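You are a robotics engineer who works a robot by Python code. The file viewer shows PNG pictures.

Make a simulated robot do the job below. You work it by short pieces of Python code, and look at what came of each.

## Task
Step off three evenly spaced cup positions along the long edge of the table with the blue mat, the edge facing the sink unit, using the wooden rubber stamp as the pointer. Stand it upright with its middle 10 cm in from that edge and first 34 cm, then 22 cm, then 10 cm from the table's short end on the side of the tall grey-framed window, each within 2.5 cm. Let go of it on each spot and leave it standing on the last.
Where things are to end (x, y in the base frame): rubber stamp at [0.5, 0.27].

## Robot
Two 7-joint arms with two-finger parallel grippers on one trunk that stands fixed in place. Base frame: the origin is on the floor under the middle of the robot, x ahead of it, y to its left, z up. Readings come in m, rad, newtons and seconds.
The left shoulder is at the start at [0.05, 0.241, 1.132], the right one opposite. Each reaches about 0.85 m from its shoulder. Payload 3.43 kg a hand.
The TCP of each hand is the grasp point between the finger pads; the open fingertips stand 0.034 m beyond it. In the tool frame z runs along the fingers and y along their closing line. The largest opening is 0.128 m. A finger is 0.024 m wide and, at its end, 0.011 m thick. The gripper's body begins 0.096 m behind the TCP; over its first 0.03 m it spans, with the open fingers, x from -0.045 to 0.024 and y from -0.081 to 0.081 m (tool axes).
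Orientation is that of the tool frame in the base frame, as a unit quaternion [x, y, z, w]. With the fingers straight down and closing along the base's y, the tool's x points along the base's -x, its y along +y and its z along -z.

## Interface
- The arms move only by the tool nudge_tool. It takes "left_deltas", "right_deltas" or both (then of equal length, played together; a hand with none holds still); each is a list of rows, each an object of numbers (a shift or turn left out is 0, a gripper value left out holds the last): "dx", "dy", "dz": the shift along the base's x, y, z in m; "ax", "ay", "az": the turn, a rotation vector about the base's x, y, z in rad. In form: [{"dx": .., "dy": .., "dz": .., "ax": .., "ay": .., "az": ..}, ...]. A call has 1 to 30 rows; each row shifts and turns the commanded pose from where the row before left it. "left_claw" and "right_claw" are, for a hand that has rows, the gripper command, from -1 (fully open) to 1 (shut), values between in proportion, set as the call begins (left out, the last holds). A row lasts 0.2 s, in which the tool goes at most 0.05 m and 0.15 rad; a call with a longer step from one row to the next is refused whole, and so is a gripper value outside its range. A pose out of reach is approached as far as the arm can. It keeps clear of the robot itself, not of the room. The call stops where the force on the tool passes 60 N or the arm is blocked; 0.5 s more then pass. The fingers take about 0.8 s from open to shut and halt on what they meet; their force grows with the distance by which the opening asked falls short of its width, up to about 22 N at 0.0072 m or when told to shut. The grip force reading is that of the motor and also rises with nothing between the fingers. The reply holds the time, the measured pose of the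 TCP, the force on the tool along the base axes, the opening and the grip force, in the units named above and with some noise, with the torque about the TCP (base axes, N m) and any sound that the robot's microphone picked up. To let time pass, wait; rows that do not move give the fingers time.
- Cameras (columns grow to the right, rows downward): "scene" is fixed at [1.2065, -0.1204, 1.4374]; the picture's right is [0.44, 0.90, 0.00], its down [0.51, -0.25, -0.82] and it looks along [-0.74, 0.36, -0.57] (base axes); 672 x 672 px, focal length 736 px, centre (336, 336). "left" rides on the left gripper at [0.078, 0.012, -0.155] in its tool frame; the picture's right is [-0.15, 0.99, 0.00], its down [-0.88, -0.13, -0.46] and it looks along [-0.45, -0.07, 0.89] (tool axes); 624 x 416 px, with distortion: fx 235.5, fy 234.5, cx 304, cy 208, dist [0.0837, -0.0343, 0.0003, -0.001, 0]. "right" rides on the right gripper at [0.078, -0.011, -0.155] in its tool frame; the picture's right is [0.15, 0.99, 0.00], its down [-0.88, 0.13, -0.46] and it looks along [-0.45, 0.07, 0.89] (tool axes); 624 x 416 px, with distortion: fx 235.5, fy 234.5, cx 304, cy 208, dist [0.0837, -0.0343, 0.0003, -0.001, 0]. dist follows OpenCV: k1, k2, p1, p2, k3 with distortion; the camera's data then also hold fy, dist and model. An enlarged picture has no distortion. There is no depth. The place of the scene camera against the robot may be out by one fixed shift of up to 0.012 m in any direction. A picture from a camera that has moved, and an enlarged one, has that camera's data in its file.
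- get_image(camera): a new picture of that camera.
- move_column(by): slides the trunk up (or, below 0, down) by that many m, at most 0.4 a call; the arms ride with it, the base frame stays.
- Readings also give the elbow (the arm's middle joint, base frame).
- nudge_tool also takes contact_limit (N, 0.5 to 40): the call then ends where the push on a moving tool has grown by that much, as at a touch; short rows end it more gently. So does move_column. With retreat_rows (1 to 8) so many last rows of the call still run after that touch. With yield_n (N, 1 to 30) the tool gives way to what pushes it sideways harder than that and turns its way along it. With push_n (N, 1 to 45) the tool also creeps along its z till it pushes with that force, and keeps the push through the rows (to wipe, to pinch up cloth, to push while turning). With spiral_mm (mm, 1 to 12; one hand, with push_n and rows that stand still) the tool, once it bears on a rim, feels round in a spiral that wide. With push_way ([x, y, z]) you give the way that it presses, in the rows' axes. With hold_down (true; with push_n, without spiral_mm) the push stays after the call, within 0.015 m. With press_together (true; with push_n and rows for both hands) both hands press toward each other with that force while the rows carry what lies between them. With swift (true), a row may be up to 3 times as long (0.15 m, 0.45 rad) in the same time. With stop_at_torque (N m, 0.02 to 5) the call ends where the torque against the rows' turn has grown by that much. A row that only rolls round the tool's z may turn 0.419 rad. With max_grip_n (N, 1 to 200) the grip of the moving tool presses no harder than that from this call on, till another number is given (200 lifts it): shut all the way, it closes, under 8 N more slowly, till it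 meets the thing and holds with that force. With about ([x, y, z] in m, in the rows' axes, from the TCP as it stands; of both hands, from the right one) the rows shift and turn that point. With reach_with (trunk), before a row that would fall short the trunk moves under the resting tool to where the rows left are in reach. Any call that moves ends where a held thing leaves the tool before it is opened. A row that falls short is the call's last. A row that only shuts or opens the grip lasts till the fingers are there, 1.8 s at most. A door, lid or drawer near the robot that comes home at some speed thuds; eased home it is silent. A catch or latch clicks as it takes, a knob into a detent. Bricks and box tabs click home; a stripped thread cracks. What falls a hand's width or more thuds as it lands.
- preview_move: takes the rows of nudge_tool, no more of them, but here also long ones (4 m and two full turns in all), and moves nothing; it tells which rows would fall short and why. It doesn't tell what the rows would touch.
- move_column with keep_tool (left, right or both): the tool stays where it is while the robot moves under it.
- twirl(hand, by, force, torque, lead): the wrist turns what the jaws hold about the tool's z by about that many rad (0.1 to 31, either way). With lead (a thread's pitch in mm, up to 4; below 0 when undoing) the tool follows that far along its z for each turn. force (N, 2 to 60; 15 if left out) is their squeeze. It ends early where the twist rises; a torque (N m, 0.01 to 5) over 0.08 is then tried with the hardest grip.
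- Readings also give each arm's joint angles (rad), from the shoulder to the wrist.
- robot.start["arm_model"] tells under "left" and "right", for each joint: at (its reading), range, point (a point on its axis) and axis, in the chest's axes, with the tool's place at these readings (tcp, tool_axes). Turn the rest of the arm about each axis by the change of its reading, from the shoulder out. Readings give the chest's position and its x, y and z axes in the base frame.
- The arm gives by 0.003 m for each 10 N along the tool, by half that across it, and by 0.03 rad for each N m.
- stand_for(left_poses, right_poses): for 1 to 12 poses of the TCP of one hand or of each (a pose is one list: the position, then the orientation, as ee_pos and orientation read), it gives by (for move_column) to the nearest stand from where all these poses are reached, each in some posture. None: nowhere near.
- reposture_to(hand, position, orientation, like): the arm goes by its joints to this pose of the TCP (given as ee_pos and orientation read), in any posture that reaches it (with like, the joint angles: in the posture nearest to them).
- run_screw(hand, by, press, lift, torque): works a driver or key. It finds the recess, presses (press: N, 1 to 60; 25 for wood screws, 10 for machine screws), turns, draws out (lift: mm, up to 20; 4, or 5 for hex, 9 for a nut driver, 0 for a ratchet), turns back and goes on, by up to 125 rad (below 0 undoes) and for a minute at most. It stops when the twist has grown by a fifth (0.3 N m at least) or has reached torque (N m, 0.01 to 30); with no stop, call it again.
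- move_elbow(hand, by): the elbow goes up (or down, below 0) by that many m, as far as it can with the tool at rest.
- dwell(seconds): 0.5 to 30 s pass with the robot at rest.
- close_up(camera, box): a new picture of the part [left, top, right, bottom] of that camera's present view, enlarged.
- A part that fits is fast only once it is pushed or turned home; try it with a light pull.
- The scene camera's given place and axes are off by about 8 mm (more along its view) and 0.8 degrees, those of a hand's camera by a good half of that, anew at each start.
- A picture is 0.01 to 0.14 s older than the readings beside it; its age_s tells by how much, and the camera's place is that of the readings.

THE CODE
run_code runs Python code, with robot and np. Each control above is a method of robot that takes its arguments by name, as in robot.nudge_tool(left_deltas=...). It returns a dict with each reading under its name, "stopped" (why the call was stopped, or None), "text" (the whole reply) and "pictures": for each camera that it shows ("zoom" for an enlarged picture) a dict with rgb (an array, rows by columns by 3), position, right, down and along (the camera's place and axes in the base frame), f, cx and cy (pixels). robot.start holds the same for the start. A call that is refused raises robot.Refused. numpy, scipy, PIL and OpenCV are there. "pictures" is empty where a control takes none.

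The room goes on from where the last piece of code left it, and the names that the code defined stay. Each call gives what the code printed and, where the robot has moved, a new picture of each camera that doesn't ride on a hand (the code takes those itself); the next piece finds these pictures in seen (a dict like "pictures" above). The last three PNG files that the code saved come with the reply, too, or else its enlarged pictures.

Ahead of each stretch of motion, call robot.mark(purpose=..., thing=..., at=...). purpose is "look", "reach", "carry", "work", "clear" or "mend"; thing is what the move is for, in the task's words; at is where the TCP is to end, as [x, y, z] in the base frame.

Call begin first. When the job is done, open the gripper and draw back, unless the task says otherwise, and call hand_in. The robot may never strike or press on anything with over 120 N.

Request:
begin()

```text
The code runs in /workdir/runs/start0.
time: 0.0
left_ee_pos: [0.2523, 0.2746, 1.172]
left_orientation: [0.0, 1.0, 0.001, 0.0]
left_ft_force: [-0.4, 0.5, -0.5]
left_torque: [0.02, 0.0, 0.0]
left_grip_width: 0.1279
left_grip_force: 0.1
left_joint angles: [0.007, 2.168, 0.794, 2.079, -0.634, 1.819, -2.251]
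left_elbow: [0.0647, 0.4909, 1.3155]
right_ee_pos: [0.3718, 0.0185, 1.185]
right_orientation: [-0.001, 1.0, 0.001, 0.0]
right_ft_force: [0.6, 0.6, -0.1]
right_torque: [0.0, 0.0, 0.0]
right_grip_width: 0.1279
right_grip_force: 0.1
right_joint angles: [2.094, 0.082, -1.272, 1.33, -1.101, 1.986, -1.712]
right_elbow: [0.3158, -0.2489, 1.2928]
trunk travel left (down, up): [-0.303, 0.098]
chest position: [0.0007, -0.0002, 1.1311]
chest axes: [[1.0, -0.0002, 0.0], [0.0002, 1.0, 0.0], [0.0, 0.0, 1.0]]
at 0 s; pictures: scene
```

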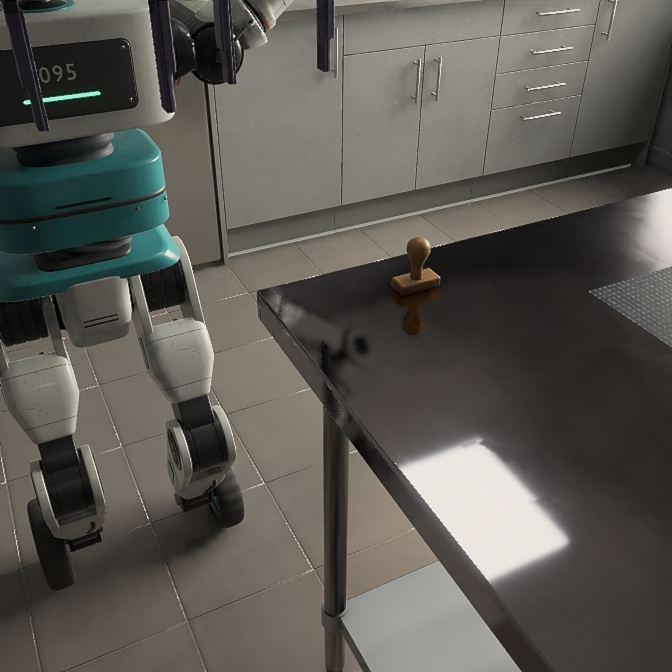

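```python
from PIL import Image
import cv2
print(robot.start.keys())
s=robot.start['pictures']['scene']
print({k:v for k,v in s.items() if k!='rgb'})
P={}
for c in ['left','right']:
    r=robot.get_image(camera=c)
    p=r['pictures'][c];P[c]=p
    print({k:v for k,v in p.items() if k!='rgb'})
    Image.fromarray(p['rgb']).resize((1248,832),Image.LANCZOS).save(c+'.png')
r=robot.close_up(camera='scene',box=[360,210,472,322])
z0=r['pictures']['zoom'];print({k:v for k,v in z0.items() if k!='rgb'})
Image.fromarray(z0['rgb']).save('z.png')
```

```text
dict_keys(['stopped', 'text', 'time', 'left_ee_pos', 'left_orientation', 'left_ft_force', 'left_torque', 'left_grip_width', 'left_grip_force', 'left_joint angles', 'left_elbow', 'right_ee_pos', 'right_orientation', 'right_ft_force', 'right_torque', 'right_grip_width', 'right_grip_force', 'right_joint angles', 'right_elbow', 'trunk travel left (down, up)', 'chest position', 'chest axes', 'pictures', 'arm_model'])
{'position': array([ 1.2065, -0.1204,  1.4374]), 'right': array([0.4433, 0.8964, 0.    ]), 'down': array([ 0.513 , -0.2537, -0.82  ]), 'along': array([-0.7351,  0.3635, -0.5723]), 'f': 736.3, 'cx': 336.0, 'cy': 336.0, 'age_s': 0.106}
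{'position': array([0.1743, 0.2841, 1.3266]), 'right': array([1.466e-01, 9.892e-01, 3.000e-04]), 'down': array([ 0.8809, -0.1307,  0.4548]), 'along': array([ 0.4499, -0.0664, -0.8906]), 'f': 235.5, 'cx': 304.0, 'cy': 208.0, 'fy': 234.5, 'dist': array([ 0.0837, -0.0343,  0.0003, -0.001 ,  0.    ]), 'model': 'radial', 'age_s': 0.042}
{'position': array([0.294 , 0.0053, 1.3404]), 'right': array([-1.454e-01,  9.894e-01, -9.000e-04]), 'down': array([0.8807, 0.1299, 0.4556]), 'along': array([ 0.4508,  0.0654, -0.8902]), 'f': 235.5, 'cx': 304.0, 'cy': 208.0, 'fy': 234.5, 'dist': array([ 0.0837, -0.0343,  0.0003, -0.001 ,  0.    ]), 'model': 'radial', 'age_s': 0.021}
{'position': array([ 1.2065, -0.1204,  1.4374]), 'right': array([0.4433, 0.8964, 0.    ]), 'down': array([ 0.513 , -0.2537, -0.82  ]), 'along': array([-0.7351,  0.3635, -0.5723]), 'f': 4417.6, 'cx': -144.0, 'cy': 756.0, 'age_s': 0.106}
at 0 s; pictures: left.png, right.png, z.png
```

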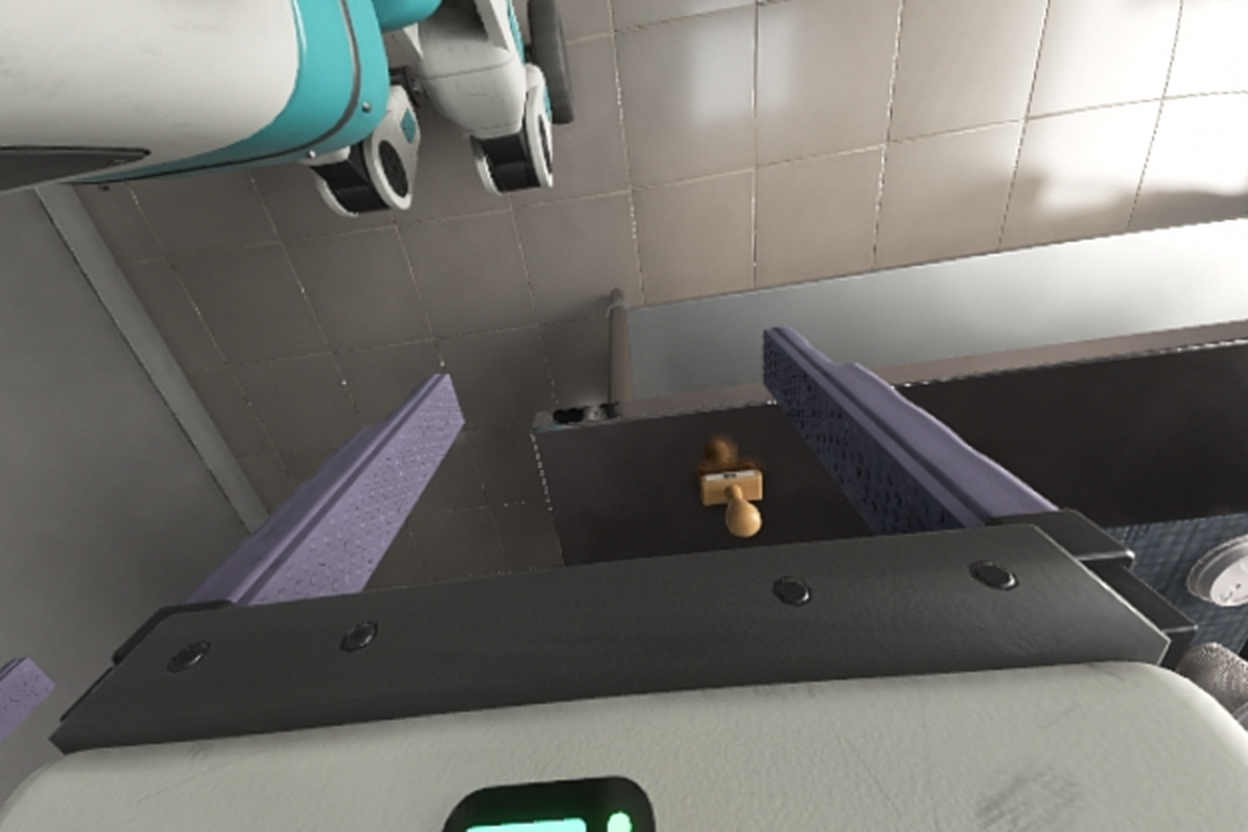

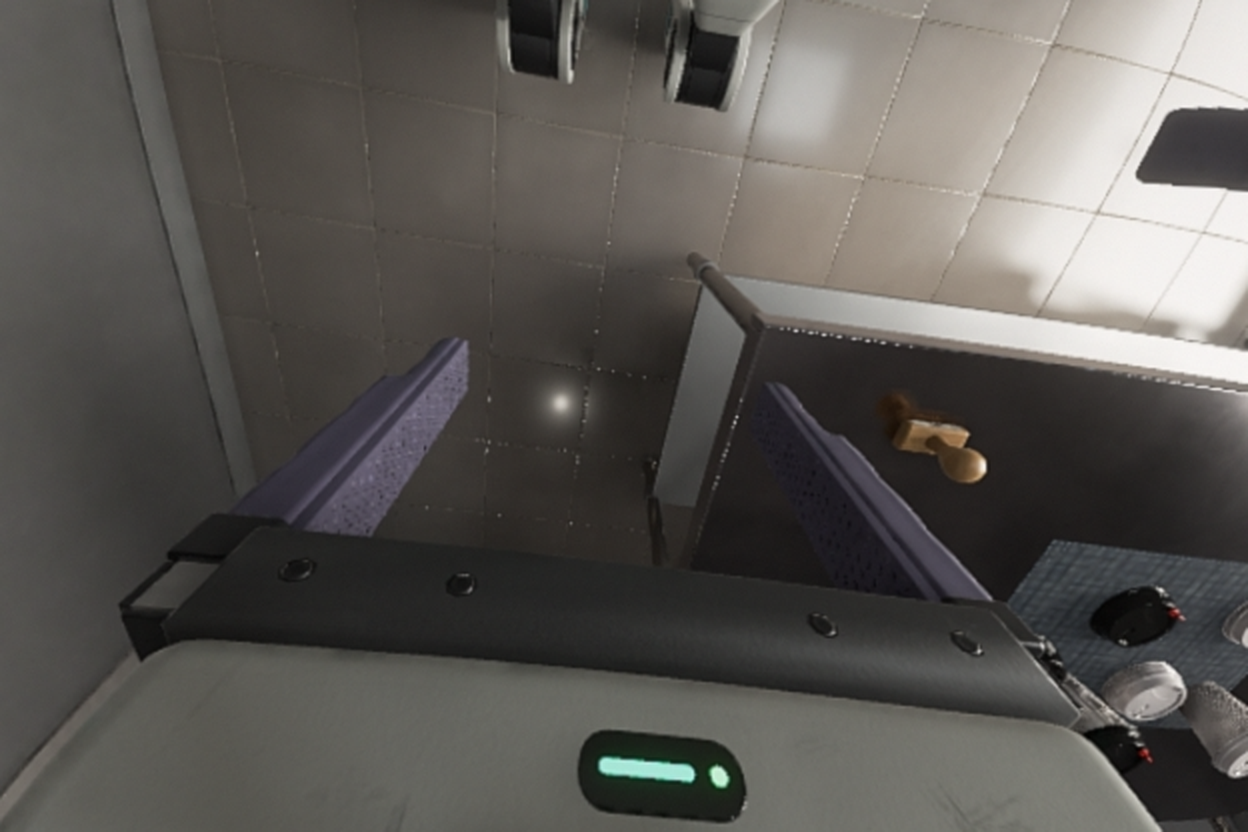

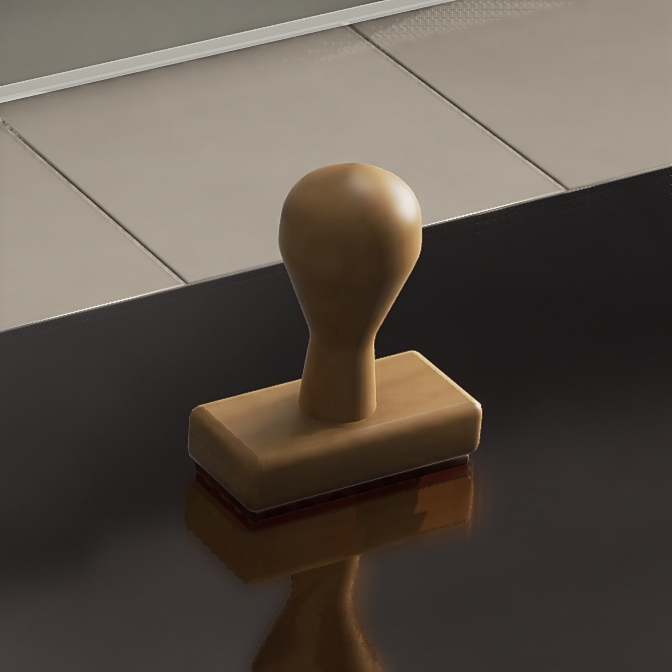

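```python
Z={}
for c,b in [('left',[255,170,395,310]),('right',[365,130,505,270]),('scene',[235,200,459,424])]:
    r=robot.close_up(camera=c,box=b)
    p=r['pictures']['zoom'];Z[c]=p
    print(p['rgb'].shape,{k:v for k,v in p.items() if k!='rgb'})
    Image.fromarray(p['rgb']).save('z'+c+'.png')
```

```text
(414, 624, 3) {'position': array([0.1743, 0.2841, 1.3266]), 'right': array([1.466e-01, 9.892e-01, 3.000e-04]), 'down': array([ 0.8809, -0.1307,  0.4548]), 'along': array([ 0.4499, -0.0664, -0.8906]), 'f': 701.2, 'cx': 250.6, 'cy': 113.2, 'age_s': 0.042}
(414, 624, 3) {'position': array([0.294 , 0.0053, 1.3404]), 'right': array([-1.454e-01,  9.894e-01, -9.000e-04]), 'down': array([0.8807, 0.1299, 0.4556]), 'along': array([ 0.4508,  0.0654, -0.8902]), 'f': 701.2, 'cx': -65.9, 'cy': 230.3, 'age_s': 0.021}
(672, 672, 3) {'position': array([ 1.2065, -0.1204,  1.4374]), 'right': array([0.4433, 0.8964, 0.    ]), 'down': array([ 0.513 , -0.2537, -0.82  ]), 'along': array([-0.7351,  0.3635, -0.5723]), 'f': 2208.8, 'cx': 303.0, 'cy': 408.0, 'age_s': 0.106}
at 0 s; pictures: zleft.png, zright.png, zscene.png
```

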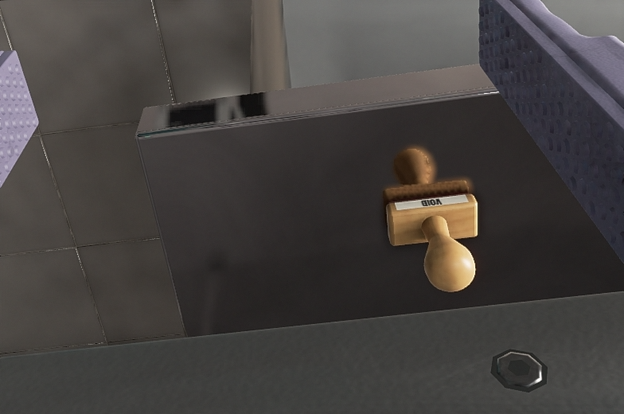

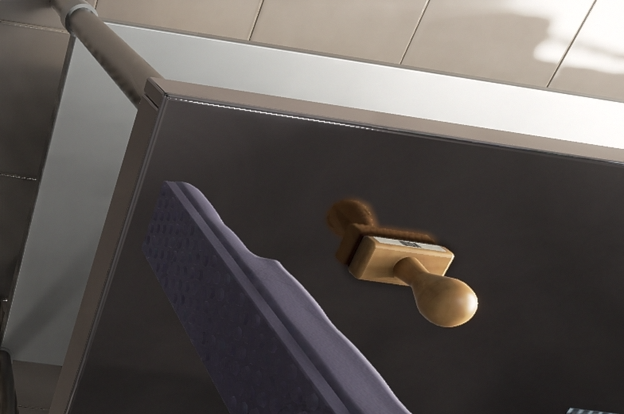

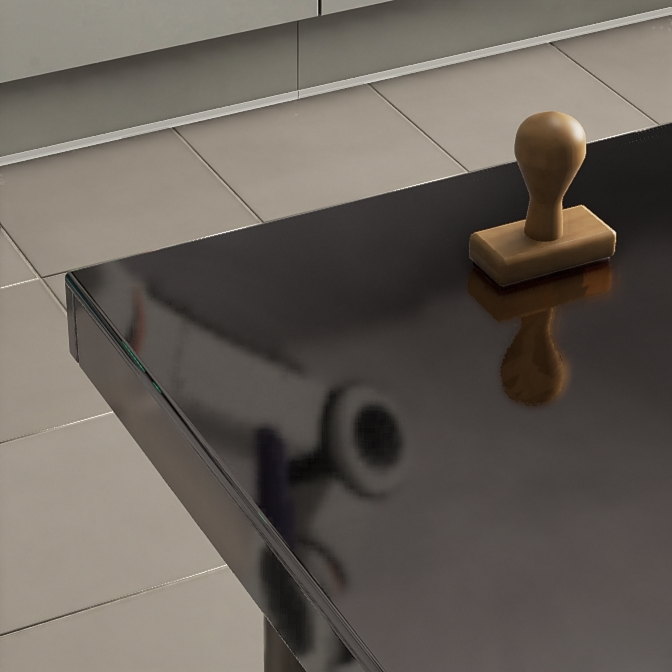

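```python
def ray(p,u,v):
    d=p['along']+p['right']*(u-p['cx'])/p['f']+p['down']*(v-p['cy'])/p['f']
    return np.array(p['position']),d/np.linalg.norm(d)
def tri(rs):
    A=np.zeros((3,3));b=np.zeros(3)
    for o,d in rs:
        M=np.eye(3)-np.outer(d,d);A+=M;b+=M@o
    x=np.linalg.solve(A,b)
    return x.round(4),[round(float(np.linalg.norm(np.cross(x-o,d))),4) for o,d in rs]
def onz(p,u,v,z):
    o,d=ray(p,u,v);return (o+d*(z-o[2])/d[2]).round(4)
L,R,S=Z['left'],Z['right'],Z['scene']
c=[ray(L,137,137),ray(R,165,95),ray(S,68,273)]
print('corner',tri(c),tri(c[:2]))
k=[ray(L,450,267),ray(R,450,302),ray(z0,351,230)]
print('knob',tri(k),tri(k[:2]))
for zt in [0.83,0.84,0.85,0.86]:
    print(zt)
    print('L edge',onz(L,137,137,zt),onz(L,497,92,zt),onz(L,185,335,zt))
    print('R edge',onz(R,165,95,zt),onz(R,622,163,zt),onz(R,68,412,zt))
    print('S edge',onz(S,68,273,zt),onz(S,670,124,zt),onz(S,380,670,zt))
    print('base',onz(z0,250,524,zt),onz(z0,470,464,zt),onz(z0,195,472,zt))
```

```text
corner (array([0.3926, 0.168 , 0.9114]), [0.0063, 0.0041, 0.005]) (array([0.3989, 0.1709, 0.897 ]), [0.0007, 0.0007])
knob (array([0.4811, 0.3622, 0.9731]), [0.0051, 0.0053, 0.0029]) (array([0.4907, 0.37  , 0.9597]), [0.0011, 0.0011])
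0.83
L edge [0.4331 0.153  0.83  ] [0.435  0.4407 0.83  ] [0.6497 0.1509 0.83  ]
R edge [0.4155 0.1963 0.83  ] [0.4161 0.5642 0.83  ] [0.7244 0.1956 0.83  ]
S edge [0.2601 0.2095 0.83  ] [0.2601 0.5887 0.83  ] [0.6089 0.2104 0.83  ]
base [0.3773 0.4038 0.83  ] [0.3772 0.4715 0.83  ] [0.3484 0.404  0.83  ]
0.84
L edge [0.4279 0.1556 0.84  ] [0.4298 0.4375 0.84  ] [0.6401 0.1536 0.84  ]
R edge [0.4132 0.1926 0.84  ] [0.4137 0.5532 0.84  ] [0.716  0.1919 0.84  ]
S edge [0.2757 0.2041 0.84  ] [0.2757 0.5771 0.84  ] [0.6187 0.205  0.84  ]
base [0.3909 0.3952 0.84  ] [0.3908 0.4617 0.84  ] [0.3625 0.3954 0.84  ]
0.85
L edge [0.4226 0.1583 0.85  ] [0.4245 0.4344 0.85  ] [0.6305 0.1563 0.85  ]
R edge [0.4108 0.1888 0.85  ] [0.4113 0.5423 0.85  ] [0.7075 0.1882 0.85  ]
S edge [0.2913 0.1987 0.85  ] [0.2913 0.5654 0.85  ] [0.6285 0.1995 0.85  ]
base [0.4046 0.3866 0.85  ] [0.4045 0.452  0.85  ] [0.3766 0.3867 0.85  ]
0.86
L edge [0.4174 0.1609 0.86  ] [0.4193 0.4312 0.86  ] [0.6209 0.159  0.86  ]
R edge [0.4084 0.1851 0.86  ] [0.4089 0.5313 0.86  ] [0.6991 0.1844 0.86  ]
S edge [0.3068 0.1932 0.86  ] [0.3069 0.5537 0.86  ] [0.6384 0.1941 0.86  ]
base [0.4182 0.3779 0.86  ] [0.4181 0.4422 0.86  ] [0.3908 0.3781 0.86  ]
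at 0 s; pictures: none, as the robot has not moved
```

```python
# scene camera shifted so that its ray meets the corner measured by the hand cameras
C=np.array([0.399,0.171,0.898])
o,d=ray(S,68,273); sh=C-(o+d*np.dot(C-o,d)); print('shift',sh)
def shifted(p):
    q=dict(p);q['position']=np.array(p['position'])+sh;return q
zz=shifted(z0)
a,b,c_=onz(zz,250,524,0.898),onz(zz,470,464,0.898),onz(zz,195,472,0.898)
print(a,b,c_,'centre',(b+c_)/2)
ctr=(b+c_)/2
def height(p,u,v,xy):
    o,d=ray(p,u,v);t=np.dot(xy[:2]-o[:2],d[:2])/np.dot(d[:2],d[:2]);return (o+d*t).round(4),t
print('knob centre',height(zz,351,232,ctr),'neck',height(zz,342,335,ctr),'base top',height(zz,338,402,ctr))
print('knob dia',142/4417.6*height(zz,351,232,ctr)[1])
print('mat corner',onz(shifted(s),589,292,0.898),onz(R,568,409,0.898))
pv=robot.preview_move(left_deltas=[dict(dx=0.238,dy=0.095,dz=-0.12),dict(dz=-0.085),dict(dz=0.03),dict(dx=0.01,dy=0.14),dict(dz=-0.03),dict(dy=-0.12),dict(dy=-0.12),dict(dz=0.14)])
print(pv['text'])
```

```text
shift [ 0.01109968  0.00602773 -0.01402044]
[0.5004 0.3391 0.898 ] [0.5003 0.3976 0.898 ] [0.4753 0.3392 0.898 ] centre [0.4878 0.3684 0.898 ]
knob centre (array([0.488 , 0.3686, 0.9589]), np.float64(0.9906474861025932)) neck (array([0.4878, 0.3684, 0.9328]), np.float64(1.0031431645483802)) base top (array([0.4879, 0.3685, 0.9155]), np.float64(1.0117517557626827))
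knob dia 0.031843522054185135
mat corner [0.6017 0.575  0.898 ] [0.6045 0.5722 0.898 ]
left hand would fall short: row 4, 5 (row 4: joint 1, 7 at its end (1 is at the shoulder); short by 0.021 m and 0.0 rad; another posture of the arm reaches the last pose; with reach_with the robot looks for a place from which the rows are in reach)
at 0 s; pictures: scene
```

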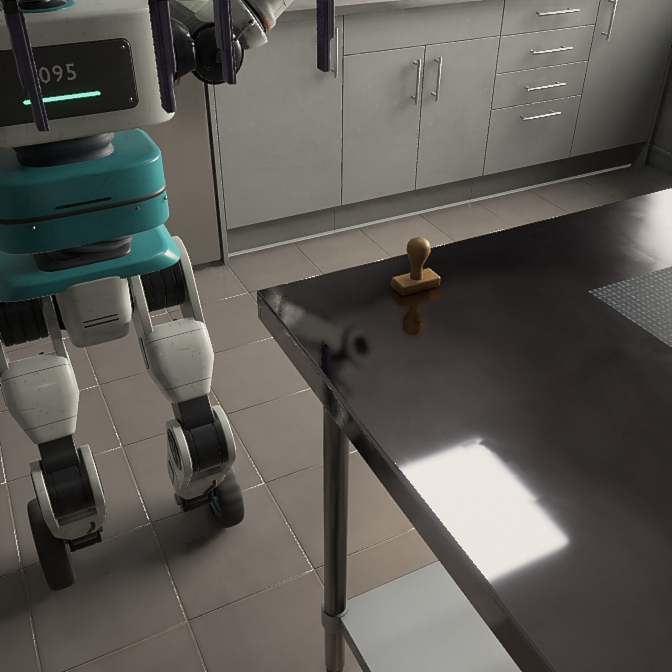

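```python
am=robot.start['arm_model']['left']
print(am)
for az in [-1.57,-1.0,-0.6,-0.3,0.3,0.6,1.0,1.57]:
    pv=robot.preview_move(left_deltas=[dict(dx=0.238,dy=0.095,dz=-0.12,az=az),dict(dz=-0.087),dict(dz=0.03),dict(dx=0.01,dy=0.14),dict(dz=-0.03),dict(dy=-0.12),dict(dy=-0.12),dict(dz=0.14)])
    print(az,pv['text'])
```

```text
{'at': [0.00698, 2.16822, 0.7943, 2.07921, -0.63443, 1.81863, -2.25182], 'range': [[-1.15192, 2.96706], [-0.40143, 2.56563], [-2.56563, 2.56563], [0.03491, 2.51327], [-2.86234, 2.86234], [-2.00713, 2.00713], [-3.00197, 3.00197]], 'point': [[0.05, 0.1768, 0.0], [0.05, 0.2412, 0.0], [0.0496, 0.318, 0.0523], [0.0627, 0.4894, 0.1863], [0.1281, 0.4277, 0.2255], [0.2526, 0.2741, 0.2756], [0.2526, 0.2741, 0.2206]], 'axis': [[0.0, -1.0, 0.0], [1.0, 0.0, 0.0069], [0.0039, -0.8268, -0.5625], [0.7173, 0.3942, -0.5745], [-0.6105, 0.7529, -0.2457], [0.7767, 0.6298, 0.0], [-0.0002, 0.0002, 1.0]], 'slides': [False, False, False, False, False, False, False], 'tcp': [0.2527, 0.274, 0.0396], 'tool_axes': [[-1.0, -0.0002, -0.0002], [-0.0002, 1.0, -0.0002], [0.0002, -0.0002, -1.0]]}
-1.57 left hand would fall short: row 1, 2, 3, 4, 5, 6, 7, 8 (row 1: joint 6, 7 at its end (1 is at the shoulder); short by 0.15 m and 0.838 rad; another posture of the arm reaches the last pose; with reach_with the robot looks for a place from which the rows are in reach)
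-1.0 left hand would fall short: row 1, 2, 3, 4, 5, 6, 7, 8 (row 1: joint 1, 6, 7 at its end (1 is at the shoulder); short by 0.105 m and 0.367 rad; another posture of the arm reaches the last pose; with reach_with the robot looks for a place from which the rows are in reach)
-0.6 left hand would fall short: row 1, 2, 3, 4, 5, 6, 7, 8 (row 1: joint 1, 7 at its end (1 is at the shoulder); short by 0.052 m and 0.122 rad; another posture of the arm reaches the last pose; with reach_with the robot looks for a place from which the rows are in reach)
-0.3 left hand would fall short: row 4, 5, 6 (row 4: joint 1, 7 at its end (1 is at the shoulder); short by 0.117 m and 0.0 rad; another posture of the arm reaches the last pose; with reach_with the robot looks for a place from which the rows are in reach)
0.3 every row is in reach
0.6 every row is in reach
1.0 every row is in reach
1.57 every row is in reach
at 0 s; pictures: scene
```

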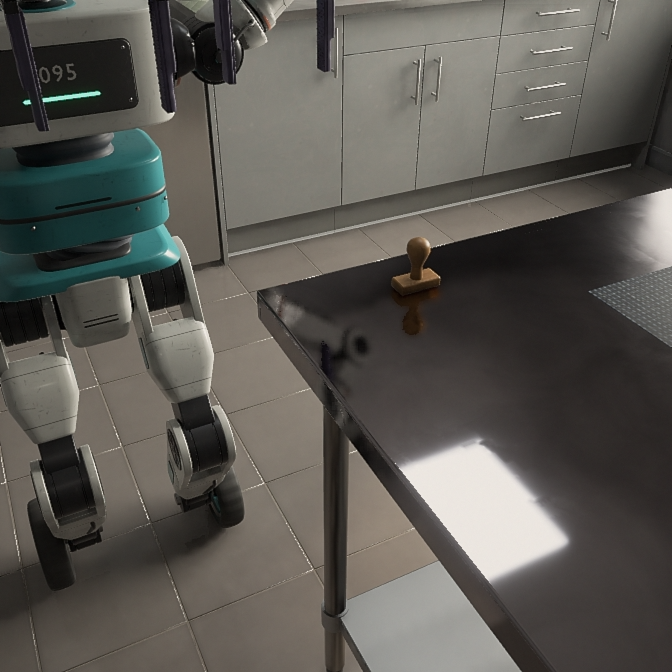

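```python
def ease(n):
    t=np.linspace(0,1,n+1);return 3*t**2-2*t**3
def rows_from(pts,yaws=None):
    d=np.diff(np.array(pts),axis=0)
    out=[dict(dx=float(a),dy=float(b),dz=float(c)) for a,b,c in d]
    if yaws is not None:
        for r_,w in zip(out,np.diff(yaws)): r_['az']=float(w)
    return out
def show(r):
    print({k:r[k] for k in ['time','stopped','left_ee_pos','left_orientation','left_ft_force','left_torque','left_grip_width','left_grip_force','left_joint angles','left_elbow']})
p0=np.array(robot.start['left_ee_pos']); p1=np.array([0.490,0.369,1.04])
e=ease(11)
pts=[p0+(p1-p0)*np.array([x,x,x]) for x in e]
rows=rows_from(pts,0.5*e)
print(robot.preview_move(left_deltas=rows+[dict(dz=-0.077),dict(dz=0.03),dict(dx=0.01,dy=0.14),dict(dz=-0.03),dict(dy=-0.12),dict(dy=-0.12),dict(dz=0.14)])['text'])
robot.mark(purpose='reach',thing='wooden rubber stamp',at=[0.49,0.369,0.963])
r=robot.nudge_tool(left_deltas=rows,left_claw=-0.25);show(r)
cmd=p1.copy()
p=robot.get_image(camera='left')['pictures']['left']
Image.fromarray(p['rgb']).resize((1248,832),Image.LANCZOS).save('left.png')
L2=robot.close_up(camera='left',box=[210,90,420,230])['pictures']['zoom']
print({k:v for k,v in L2.items() if k!='rgb'})
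Image.fromarray(L2['rgb']).save('z.png')
```

```text
every row is in reach
{'time': 2.7, 'stopped': None, 'left_ee_pos': [0.4904, 0.3691, 1.0386], 'left_orientation': [-0.247, 0.969, 0.002, 0.001], 'left_ft_force': [-0.4, -0.6, -0.1], 'left_torque': [-0.01, -0.05, -0.02], 'left_grip_width': 0.0796, 'left_grip_force': 0.1, 'left_joint angles': [-0.646, 2.365, 0.585, 1.473, -0.942, 1.435, -2.309], 'left_elbow': [0.2014, 0.453, 1.3045]}
{'position': array([0.415 , 0.3407, 1.1937]), 'right': array([-0.3443,  0.9388,  0.0031]), 'down': array([0.8354, 0.3048, 0.4574]), 'along': array([ 0.4285,  0.16  , -0.8892]), 'f': 703.8, 'cx': 280.0, 'cy': 347.7, 'age_s': 0.029}
at 3 s; pictures: scene, left.png, z.png
```

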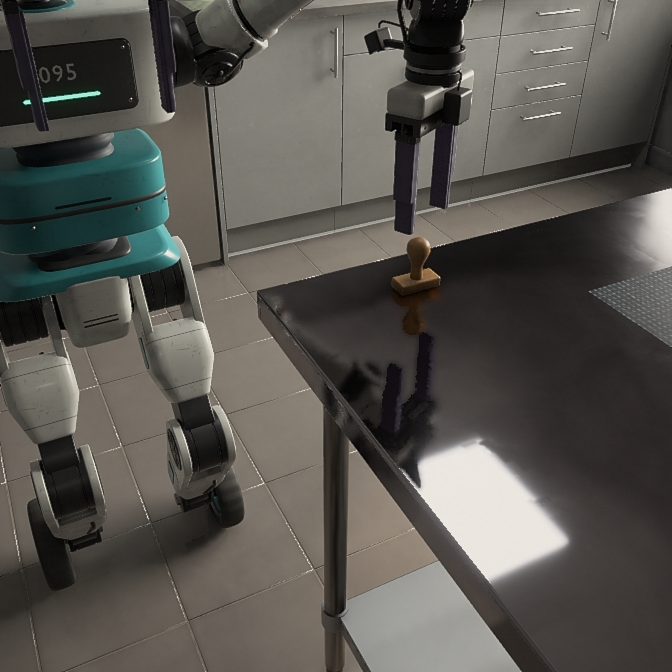

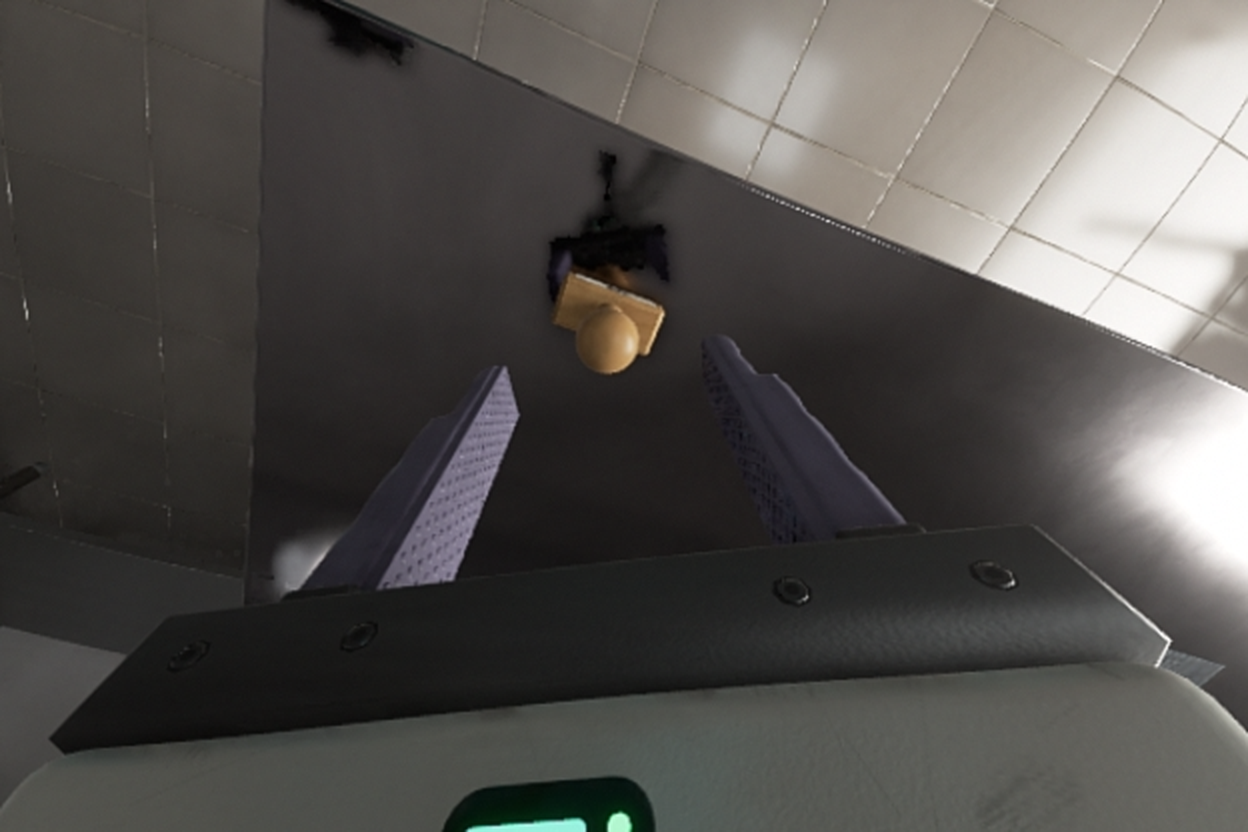

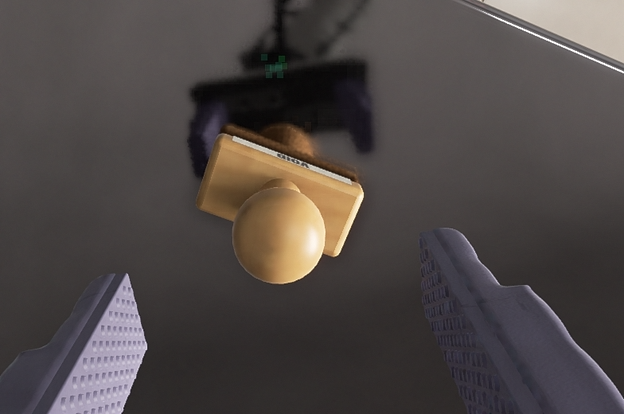

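```python
print(tri([ray(L,450,267),ray(R,450,302),ray(L2,279,237)]), onz(L2,279,237,0.96))
o,d=ray(L2,279,237); dep=0.032*703.8/92; print('by size',o+d*dep/np.dot(d,L2['along']))
def proj(p,X):
    v=np.array(X)-p['position'];w=v@p['along'];return round(p['cx']+p['f']*(v@p['right'])/w,1),round(p['cy']+p['f']*(v@p['down'])/w,1)
from scipy.spatial.transform import Rotation as Ro
Rm=Ro.from_quat(r['left_orientation']).as_matrix();t=np.array(r['left_ee_pos'])
for sy in(-1,1):
    print([proj(L2,t+Rm@np.array([sx*0.012,sy*0.04,0.034])) for sx in (-1,1)])
def rawz(p,u,v,z):
    K=np.array([[p['f'],0,p['cx']],[0,p['fy'],p['cy']],[0,0,1]])
    x,y=cv2.undistortPoints(np.array([[[u,v]]],float),K,p['dist'])[0,0]
    d=p['along']+x*p['right']+y*p['down'];o=p['position'];return (o+d*(z-o[2])/d[2]).round(4)
for u,v in [(480,63),(750,183),(1100,322),(264,50),(256,300),(247,560)]: print(rawz(p,u/2,v/2,0.898))
S2=robot.close_up(camera='scene',box=[340,150,508,318])['pictures']['zoom']
for sy in(-1,1):
    print([proj(shifted(S2),t+Rm@np.array([sx*0.012,sy*0.04,0.034])) for sx in (-1,1)])
```

```text
(array([0.4882, 0.3681, 0.9622]), [0.0021, 0.0012, 0.0016]) [0.4874 0.3676 0.96  ]
by size [0.4878583  0.36780842 0.95838413]
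[(np.float64(156.0), np.float64(351.1)), (np.float64(137.1), np.float64(277.7))]
[(np.float64(420.8), np.float64(315.7)), (np.float64(416.0), np.float64(238.4))]
[0.3938 0.2665 0.898 ]
[0.3939 0.4176 0.898 ]
[0.3922 0.6561 0.898 ]
[0.4262 0.1682 0.898 ]
[0.556  0.1669 0.898 ]
[0.7777 0.1684 0.898 ]
[(np.float64(298.5), np.float64(328.1)), (np.float64(232.4), np.float64(308.4))]
[(np.float64(420.6), np.float64(236.7)), (np.float64(356.7), np.float64(219.1))]
at 3 s; pictures: 024_zoom.png
```

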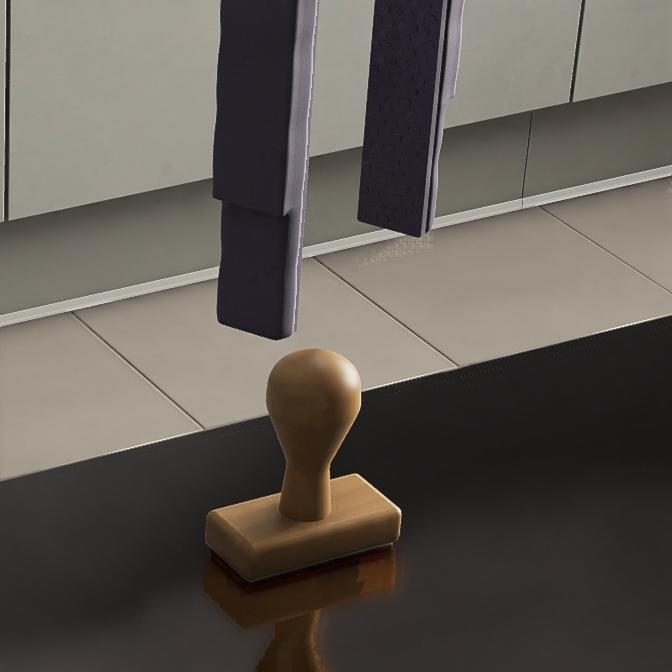

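```python
g=np.array([0.4885,0.369,0.965])
robot.mark(purpose='reach',thing='wooden rubber stamp',at=g.tolist())
r=robot.nudge_tool(left_deltas=rows_from([cmd+(g-cmd)*x for x in ease(6)]));show(r);cmd=g.copy()
if r['stopped'] is None:
    r=robot.nudge_tool(left_deltas=[{'dz':0.0}],left_claw=1,max_grip_n=15);show(r)
L3=robot.close_up(camera='left',box=[200,130,410,270])['pictures']['zoom']
S3=robot.close_up(camera='scene',box=[340,150,508,318])['pictures']['zoom']
```

```text
{'time': 4.4, 'stopped': None, 'left_ee_pos': [0.4899, 0.3686, 0.9636], 'left_orientation': [-0.247, 0.969, 0.002, 0.001], 'left_ft_force': [0.1, 0.1, 0.4], 'left_torque': [0.0, 0.0, 0.02], 'left_grip_width': 0.0796, 'left_grip_force': 0.0, 'left_joint angles': [-0.75, 2.335, 0.539, 1.562, -1.011, 1.255, -2.265], 'left_elbow': [0.2153, 0.4574, 1.2834]}
{'time': 7.2, 'stopped': None, 'left_ee_pos': [0.4899, 0.3685, 0.9635], 'left_orientation': [-0.247, 0.969, 0.002, 0.001], 'left_ft_force': [-0.2, -0.2, -0.1], 'left_torque': [-0.01, -0.02, -0.02], 'left_grip_width': 0.0, 'left_grip_force': 6.1, 'left_joint angles': [-0.75, 2.335, 0.539, 1.562, -1.011, 1.255, -2.265], 'left_elbow': [0.2153, 0.4574, 1.2834]}
at 7 s; pictures: scene, 027_zoom.png, 028_zoom.png
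```

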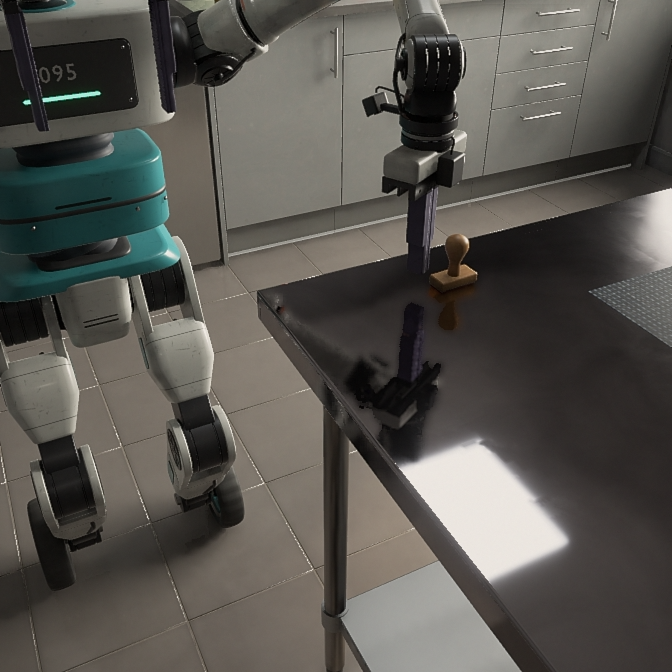

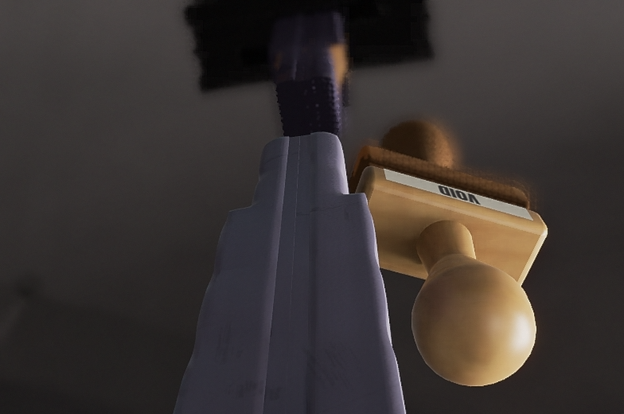

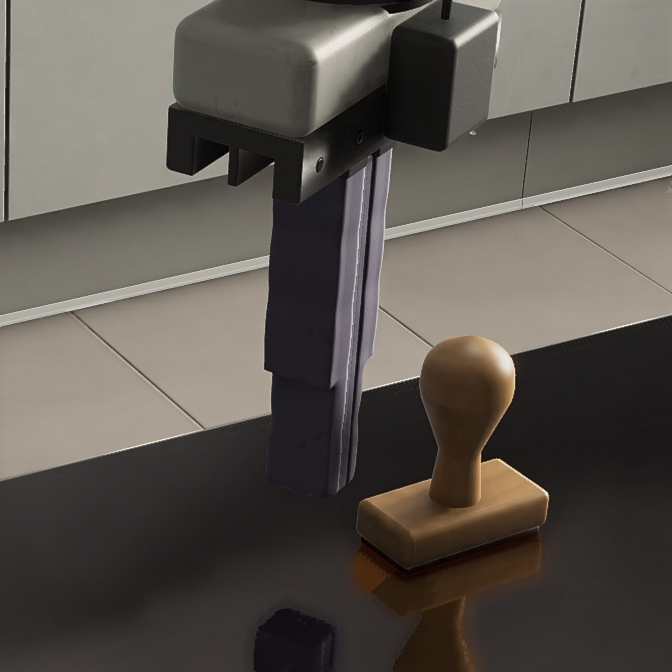

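```python
print(onz(L3,474,322,0.96), onz(shifted(S3),468,381,0.96), tri([ray(L3,474,322),ray(shifted(S3),468,381)]))
print('earlier',onz(shifted(S2),314,394,0.96))
q=shifted(S3);print(onz(q,405,577,0.898),onz(q,541,535,0.898),onz(q,362,543,0.898))
L4=robot.close_up(camera='left',box=[200,130,410,270])['pictures']['zoom']
```

```text
[0.5035 0.422  0.96  ] [0.5042 0.4187 0.96  ] (array([0.503 , 0.4208, 0.9597]), [0.0012, 0.0012])
earlier [0.4892 0.3678 0.96  ]
[0.5173 0.3912 0.898 ] [0.5149 0.4487 0.898 ] [0.4919 0.3902 0.898 ]
at 7 s; pictures: 030_zoom.png
```

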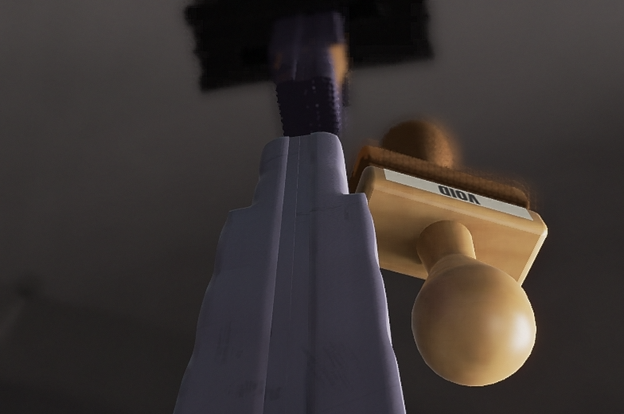

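```python
def bez(P,n):
    P=[np.array(x,float) for x in P];out=[]
    for t in ease(n):
        Q=P
        while len(Q)>1: Q=[(1-t)*a+t*b for a,b in zip(Q[:-1],Q[1:])]
        out.append(Q[0])
    return out
cv=np.array([-0.479,0.878,0]);fv=np.array([0.878,0.479,0])
g=np.array([0.503,0.4225,0.965])
dc=(g-cmd)@cv;df=(g-cmd)@fv
pts=bez([cmd,cmd-0.012*fv+0.01*cv,cmd+dc*cv-0.015*fv,cmd+dc*cv-0.008*fv,g],12)
print([(round((x-cmd)@cv,3),round((x-cmd)@fv,3)) for x in pts])
robot.mark(purpose='mend',thing='wooden rubber stamp',at=g.tolist())
r=robot.nudge_tool(left_deltas=rows_from(pts),left_claw=-0.25);show(r);cmd=g.copy()
L4=robot.close_up(camera='left',box=[200,140,410,280])['pictures']['zoom']
S4=robot.close_up(camera='scene',box=[370,150,538,318])['pictures']['zoom']
```

```text
[(np.float64(0.0), np.float64(0.0)), (np.float64(0.001), np.float64(-0.001)), (np.float64(0.004), np.float64(-0.003)), (np.float64(0.008), np.float64(-0.006)), (np.float64(0.015), np.float64(-0.009)), (np.float64(0.023), np.float64(-0.01)), (np.float64(0.03), np.float64(-0.008)), (np.float64(0.035), np.float64(-0.004)), (np.float64(0.038), np.float64(0.004)), (np.float64(0.04), np.float64(0.015)), (np.float64(0.04), np.float64(0.026)), (np.float64(0.04), np.float64(0.035)), (np.float64(0.04), np.float64(0.038))]
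{'time': 9.9, 'stopped': None, 'left_ee_pos': [0.5043, 0.4215, 0.9635], 'left_orientation': [-0.247, 0.969, 0.0, 0.0], 'left_ft_force': [0.9, -0.1, -0.8], 'left_torque': [0.0, -0.01, -0.01], 'left_grip_width': 0.0801, 'left_grip_force': 0.0, 'left_joint angles': [-0.792, 2.299, 0.527, 1.401, -1.002, 1.299, -2.429], 'left_elbow': [0.2136, 0.4671, 1.2707]}
at 10 s; pictures: scene, 032_zoom.png, 033_zoom.png
```

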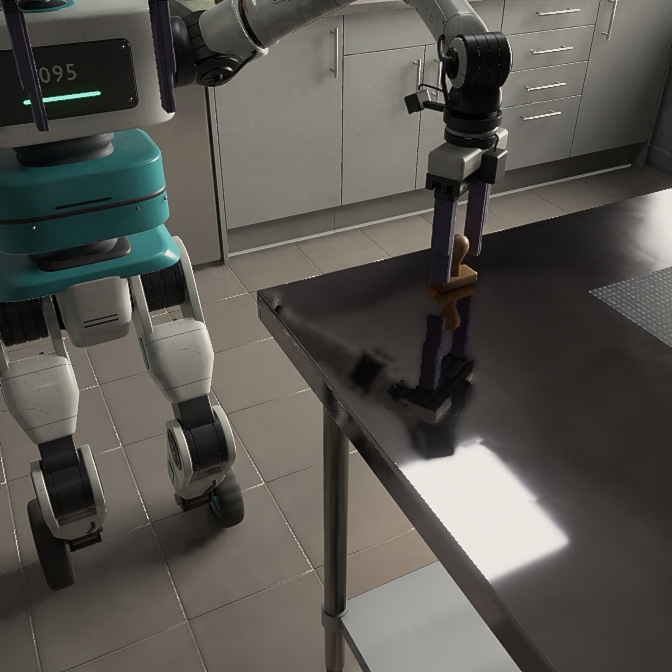

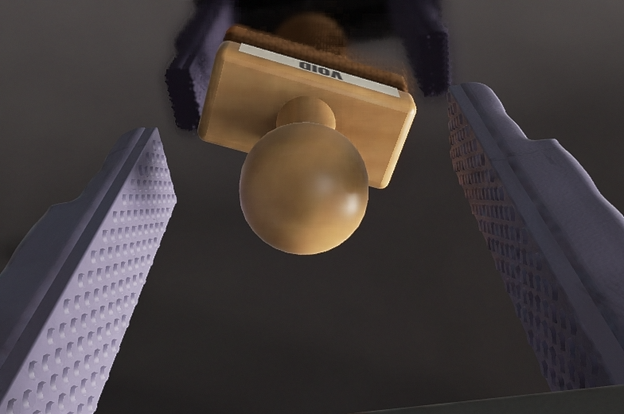

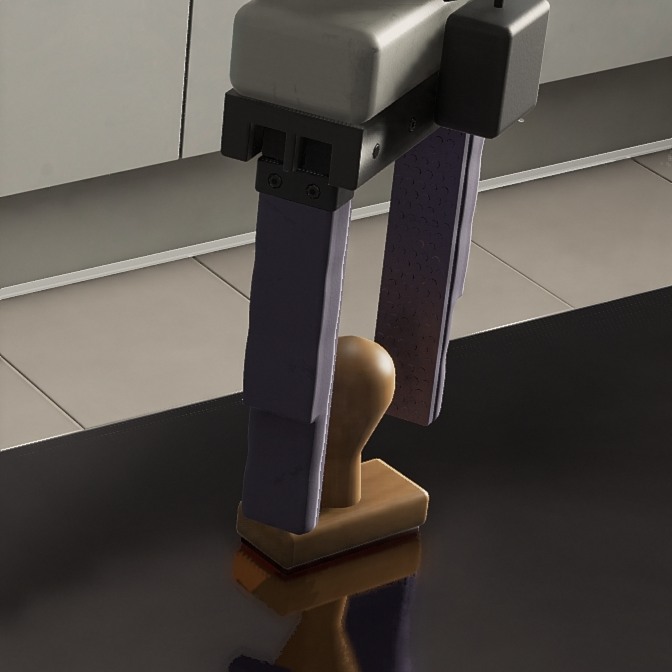

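```python
print(onz(L4,304,189,0.96))
robot.mark(purpose='reach',thing='wooden rubber stamp',at=g.tolist())
r=robot.nudge_tool(left_deltas=[{'dz':0.0}],left_claw=1,max_grip_n=15);show(r)
L5=robot.close_up(camera='left',box=[200,140,410,280])['pictures']['zoom']
def hop(a,b,h=0.035,n=10):
    up=np.array([0,0,h*4/3]);return bez([a,a+up,b+up,b],n)
s1=np.array([0.498,0.510,0.968])
print(robot.preview_move(left_deltas=rows_from(hop(cmd,s1))+[dict(dz=-0.005)])['text'])
```

```text
[0.5022 0.4197 0.96  ]
{'time': 11.8, 'stopped': None, 'left_ee_pos': [0.5039, 0.4217, 0.9643], 'left_orientation': [-0.247, 0.969, 0.0, 0.0], 'left_ft_force': [-0.1, -0.1, -0.6], 'left_torque': [0.04, -0.03, 0.02], 'left_grip_width': 0.0304, 'left_grip_force': 13.1, 'left_joint angles': [-0.792, 2.299, 0.527, 1.4, -1.002, 1.3, -2.431], 'left_elbow': [0.214, 0.466, 1.2717]}
every row is in reach
at 12 s; pictures: scene, 036_zoom.png
```

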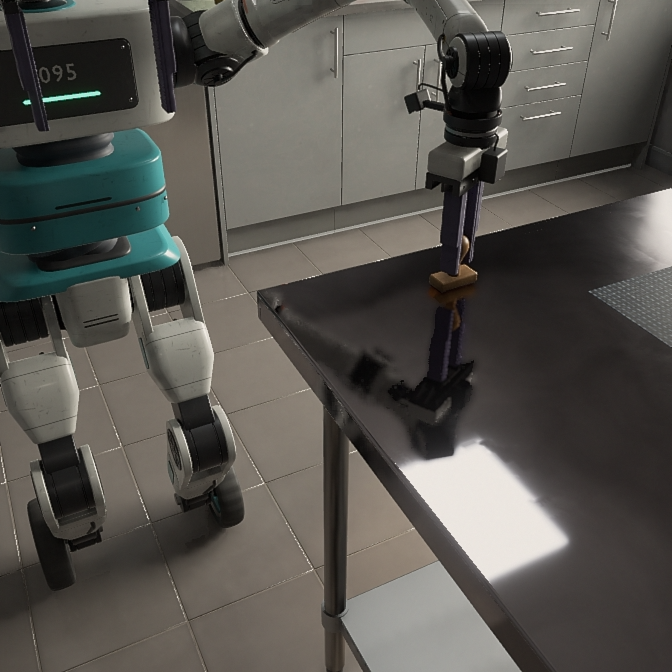

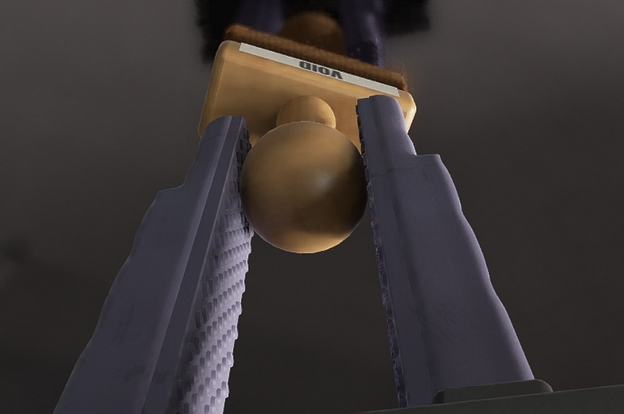

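```python
s1=np.array([0.4985,0.510,0.9645])
robot.mark(purpose='carry',thing='wooden rubber stamp',at=s1.tolist())
r=robot.nudge_tool(left_deltas=rows_from(hop(cmd,s1,n=11)));show(r);cmd=s1.copy()
L5=robot.close_up(camera='left',box=[200,140,410,280])['pictures']['zoom']
S5=robot.close_up(camera='scene',box=[420,150,588,318])['pictures']['zoom']
```

```text
{'time': 14.4, 'stopped': None, 'left_ee_pos': [0.4989, 0.5101, 0.9645], 'left_orientation': [-0.247, 0.969, 0.0, 0.0], 'left_ft_force': [0.1, 0.3, 2.5], 'left_torque': [0.0, 0.02, 0.01], 'left_grip_width': 0.0304, 'left_grip_force': 12.8, 'left_joint angles': [-0.82, 2.215, 0.496, 1.192, -1.009, 1.363, -2.674], 'left_elbow': [0.2052, 0.4833, 1.25]}
at 14 s; pictures: scene, 040_zoom.png, 041_zoom.png
```

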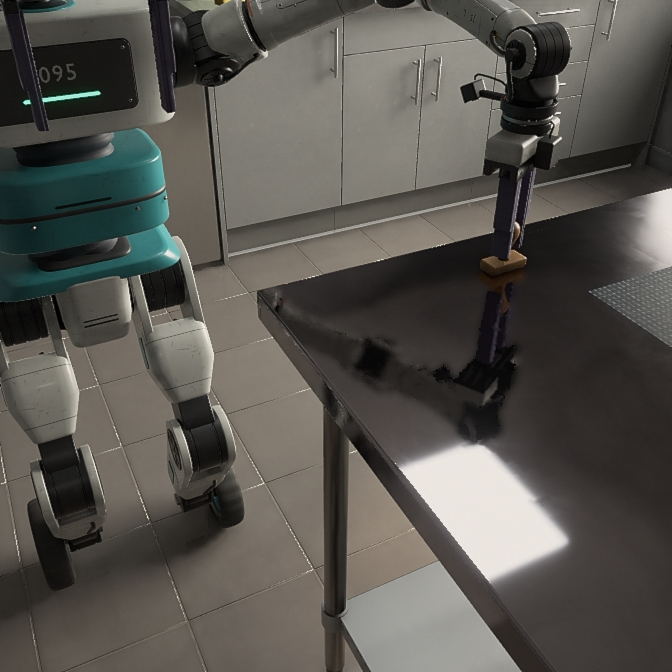

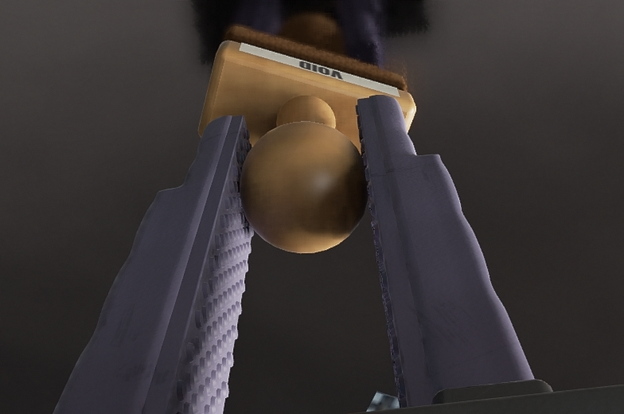

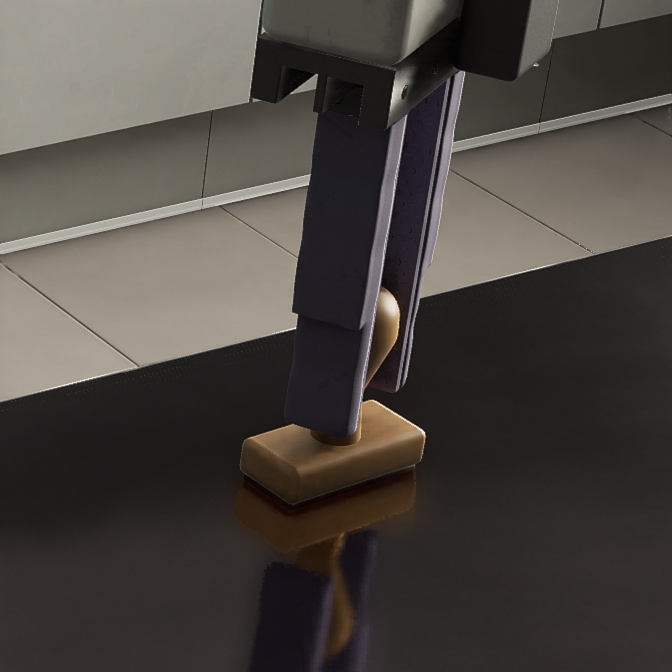

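```python
q=shifted(S5);m=(onz(q,244,478,0.898)+onz(q,416,467,0.898))/2;print('middle',m,'from corner',m-C)
robot.mark(purpose='clear',thing='wooden rubber stamp',at=cmd.tolist())
r=robot.nudge_tool(left_deltas=[{'dz':0.0}],left_claw=-0.25);show(r)
r=robot.dwell(seconds=1.2);show(r)
L5=robot.close_up(camera='left',box=[200,140,410,280])['pictures']['zoom']
S5=robot.close_up(camera='scene',box=[420,150,588,318])['pictures']['zoom']
```

```text
middle [0.49615 0.50935 0.898  ] from corner [0.09715 0.33835 0.     ]
{'time': 15.4, 'stopped': None, 'left_ee_pos': [0.4985, 0.5089, 0.9621], 'left_orientation': [-0.247, 0.969, 0.0, 0.0], 'left_ft_force': [-0.5, 0.4, -0.5], 'left_torque': [0.01, 0.0, 0.01], 'left_grip_width': 0.0803, 'left_grip_force': 0.1, 'left_joint angles': [-0.82, 2.213, 0.494, 1.194, -1.009, 1.361, -2.672], 'left_elbow': [0.203, 0.4819, 1.2496]}
{'time': 16.6, 'stopped': None, 'left_ee_pos': [0.4986, 0.5089, 0.9624], 'left_orientation': [-0.247, 0.969, 0.0, 0.0], 'left_ft_force': [-0.2, 1.0, 0.0], 'left_torque': [0.0, 0.01, 0.0], 'left_grip_width': 0.0803, 'left_grip_force': 0.1, 'left_joint angles': [-0.82, 2.215, 0.494, 1.194, -1.009, 1.361, -2.672], 'left_elbow': [0.2047, 0.4847, 1.2515]}
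at 17 s; pictures: scene, 045_zoom.png, 046_zoom.png
```

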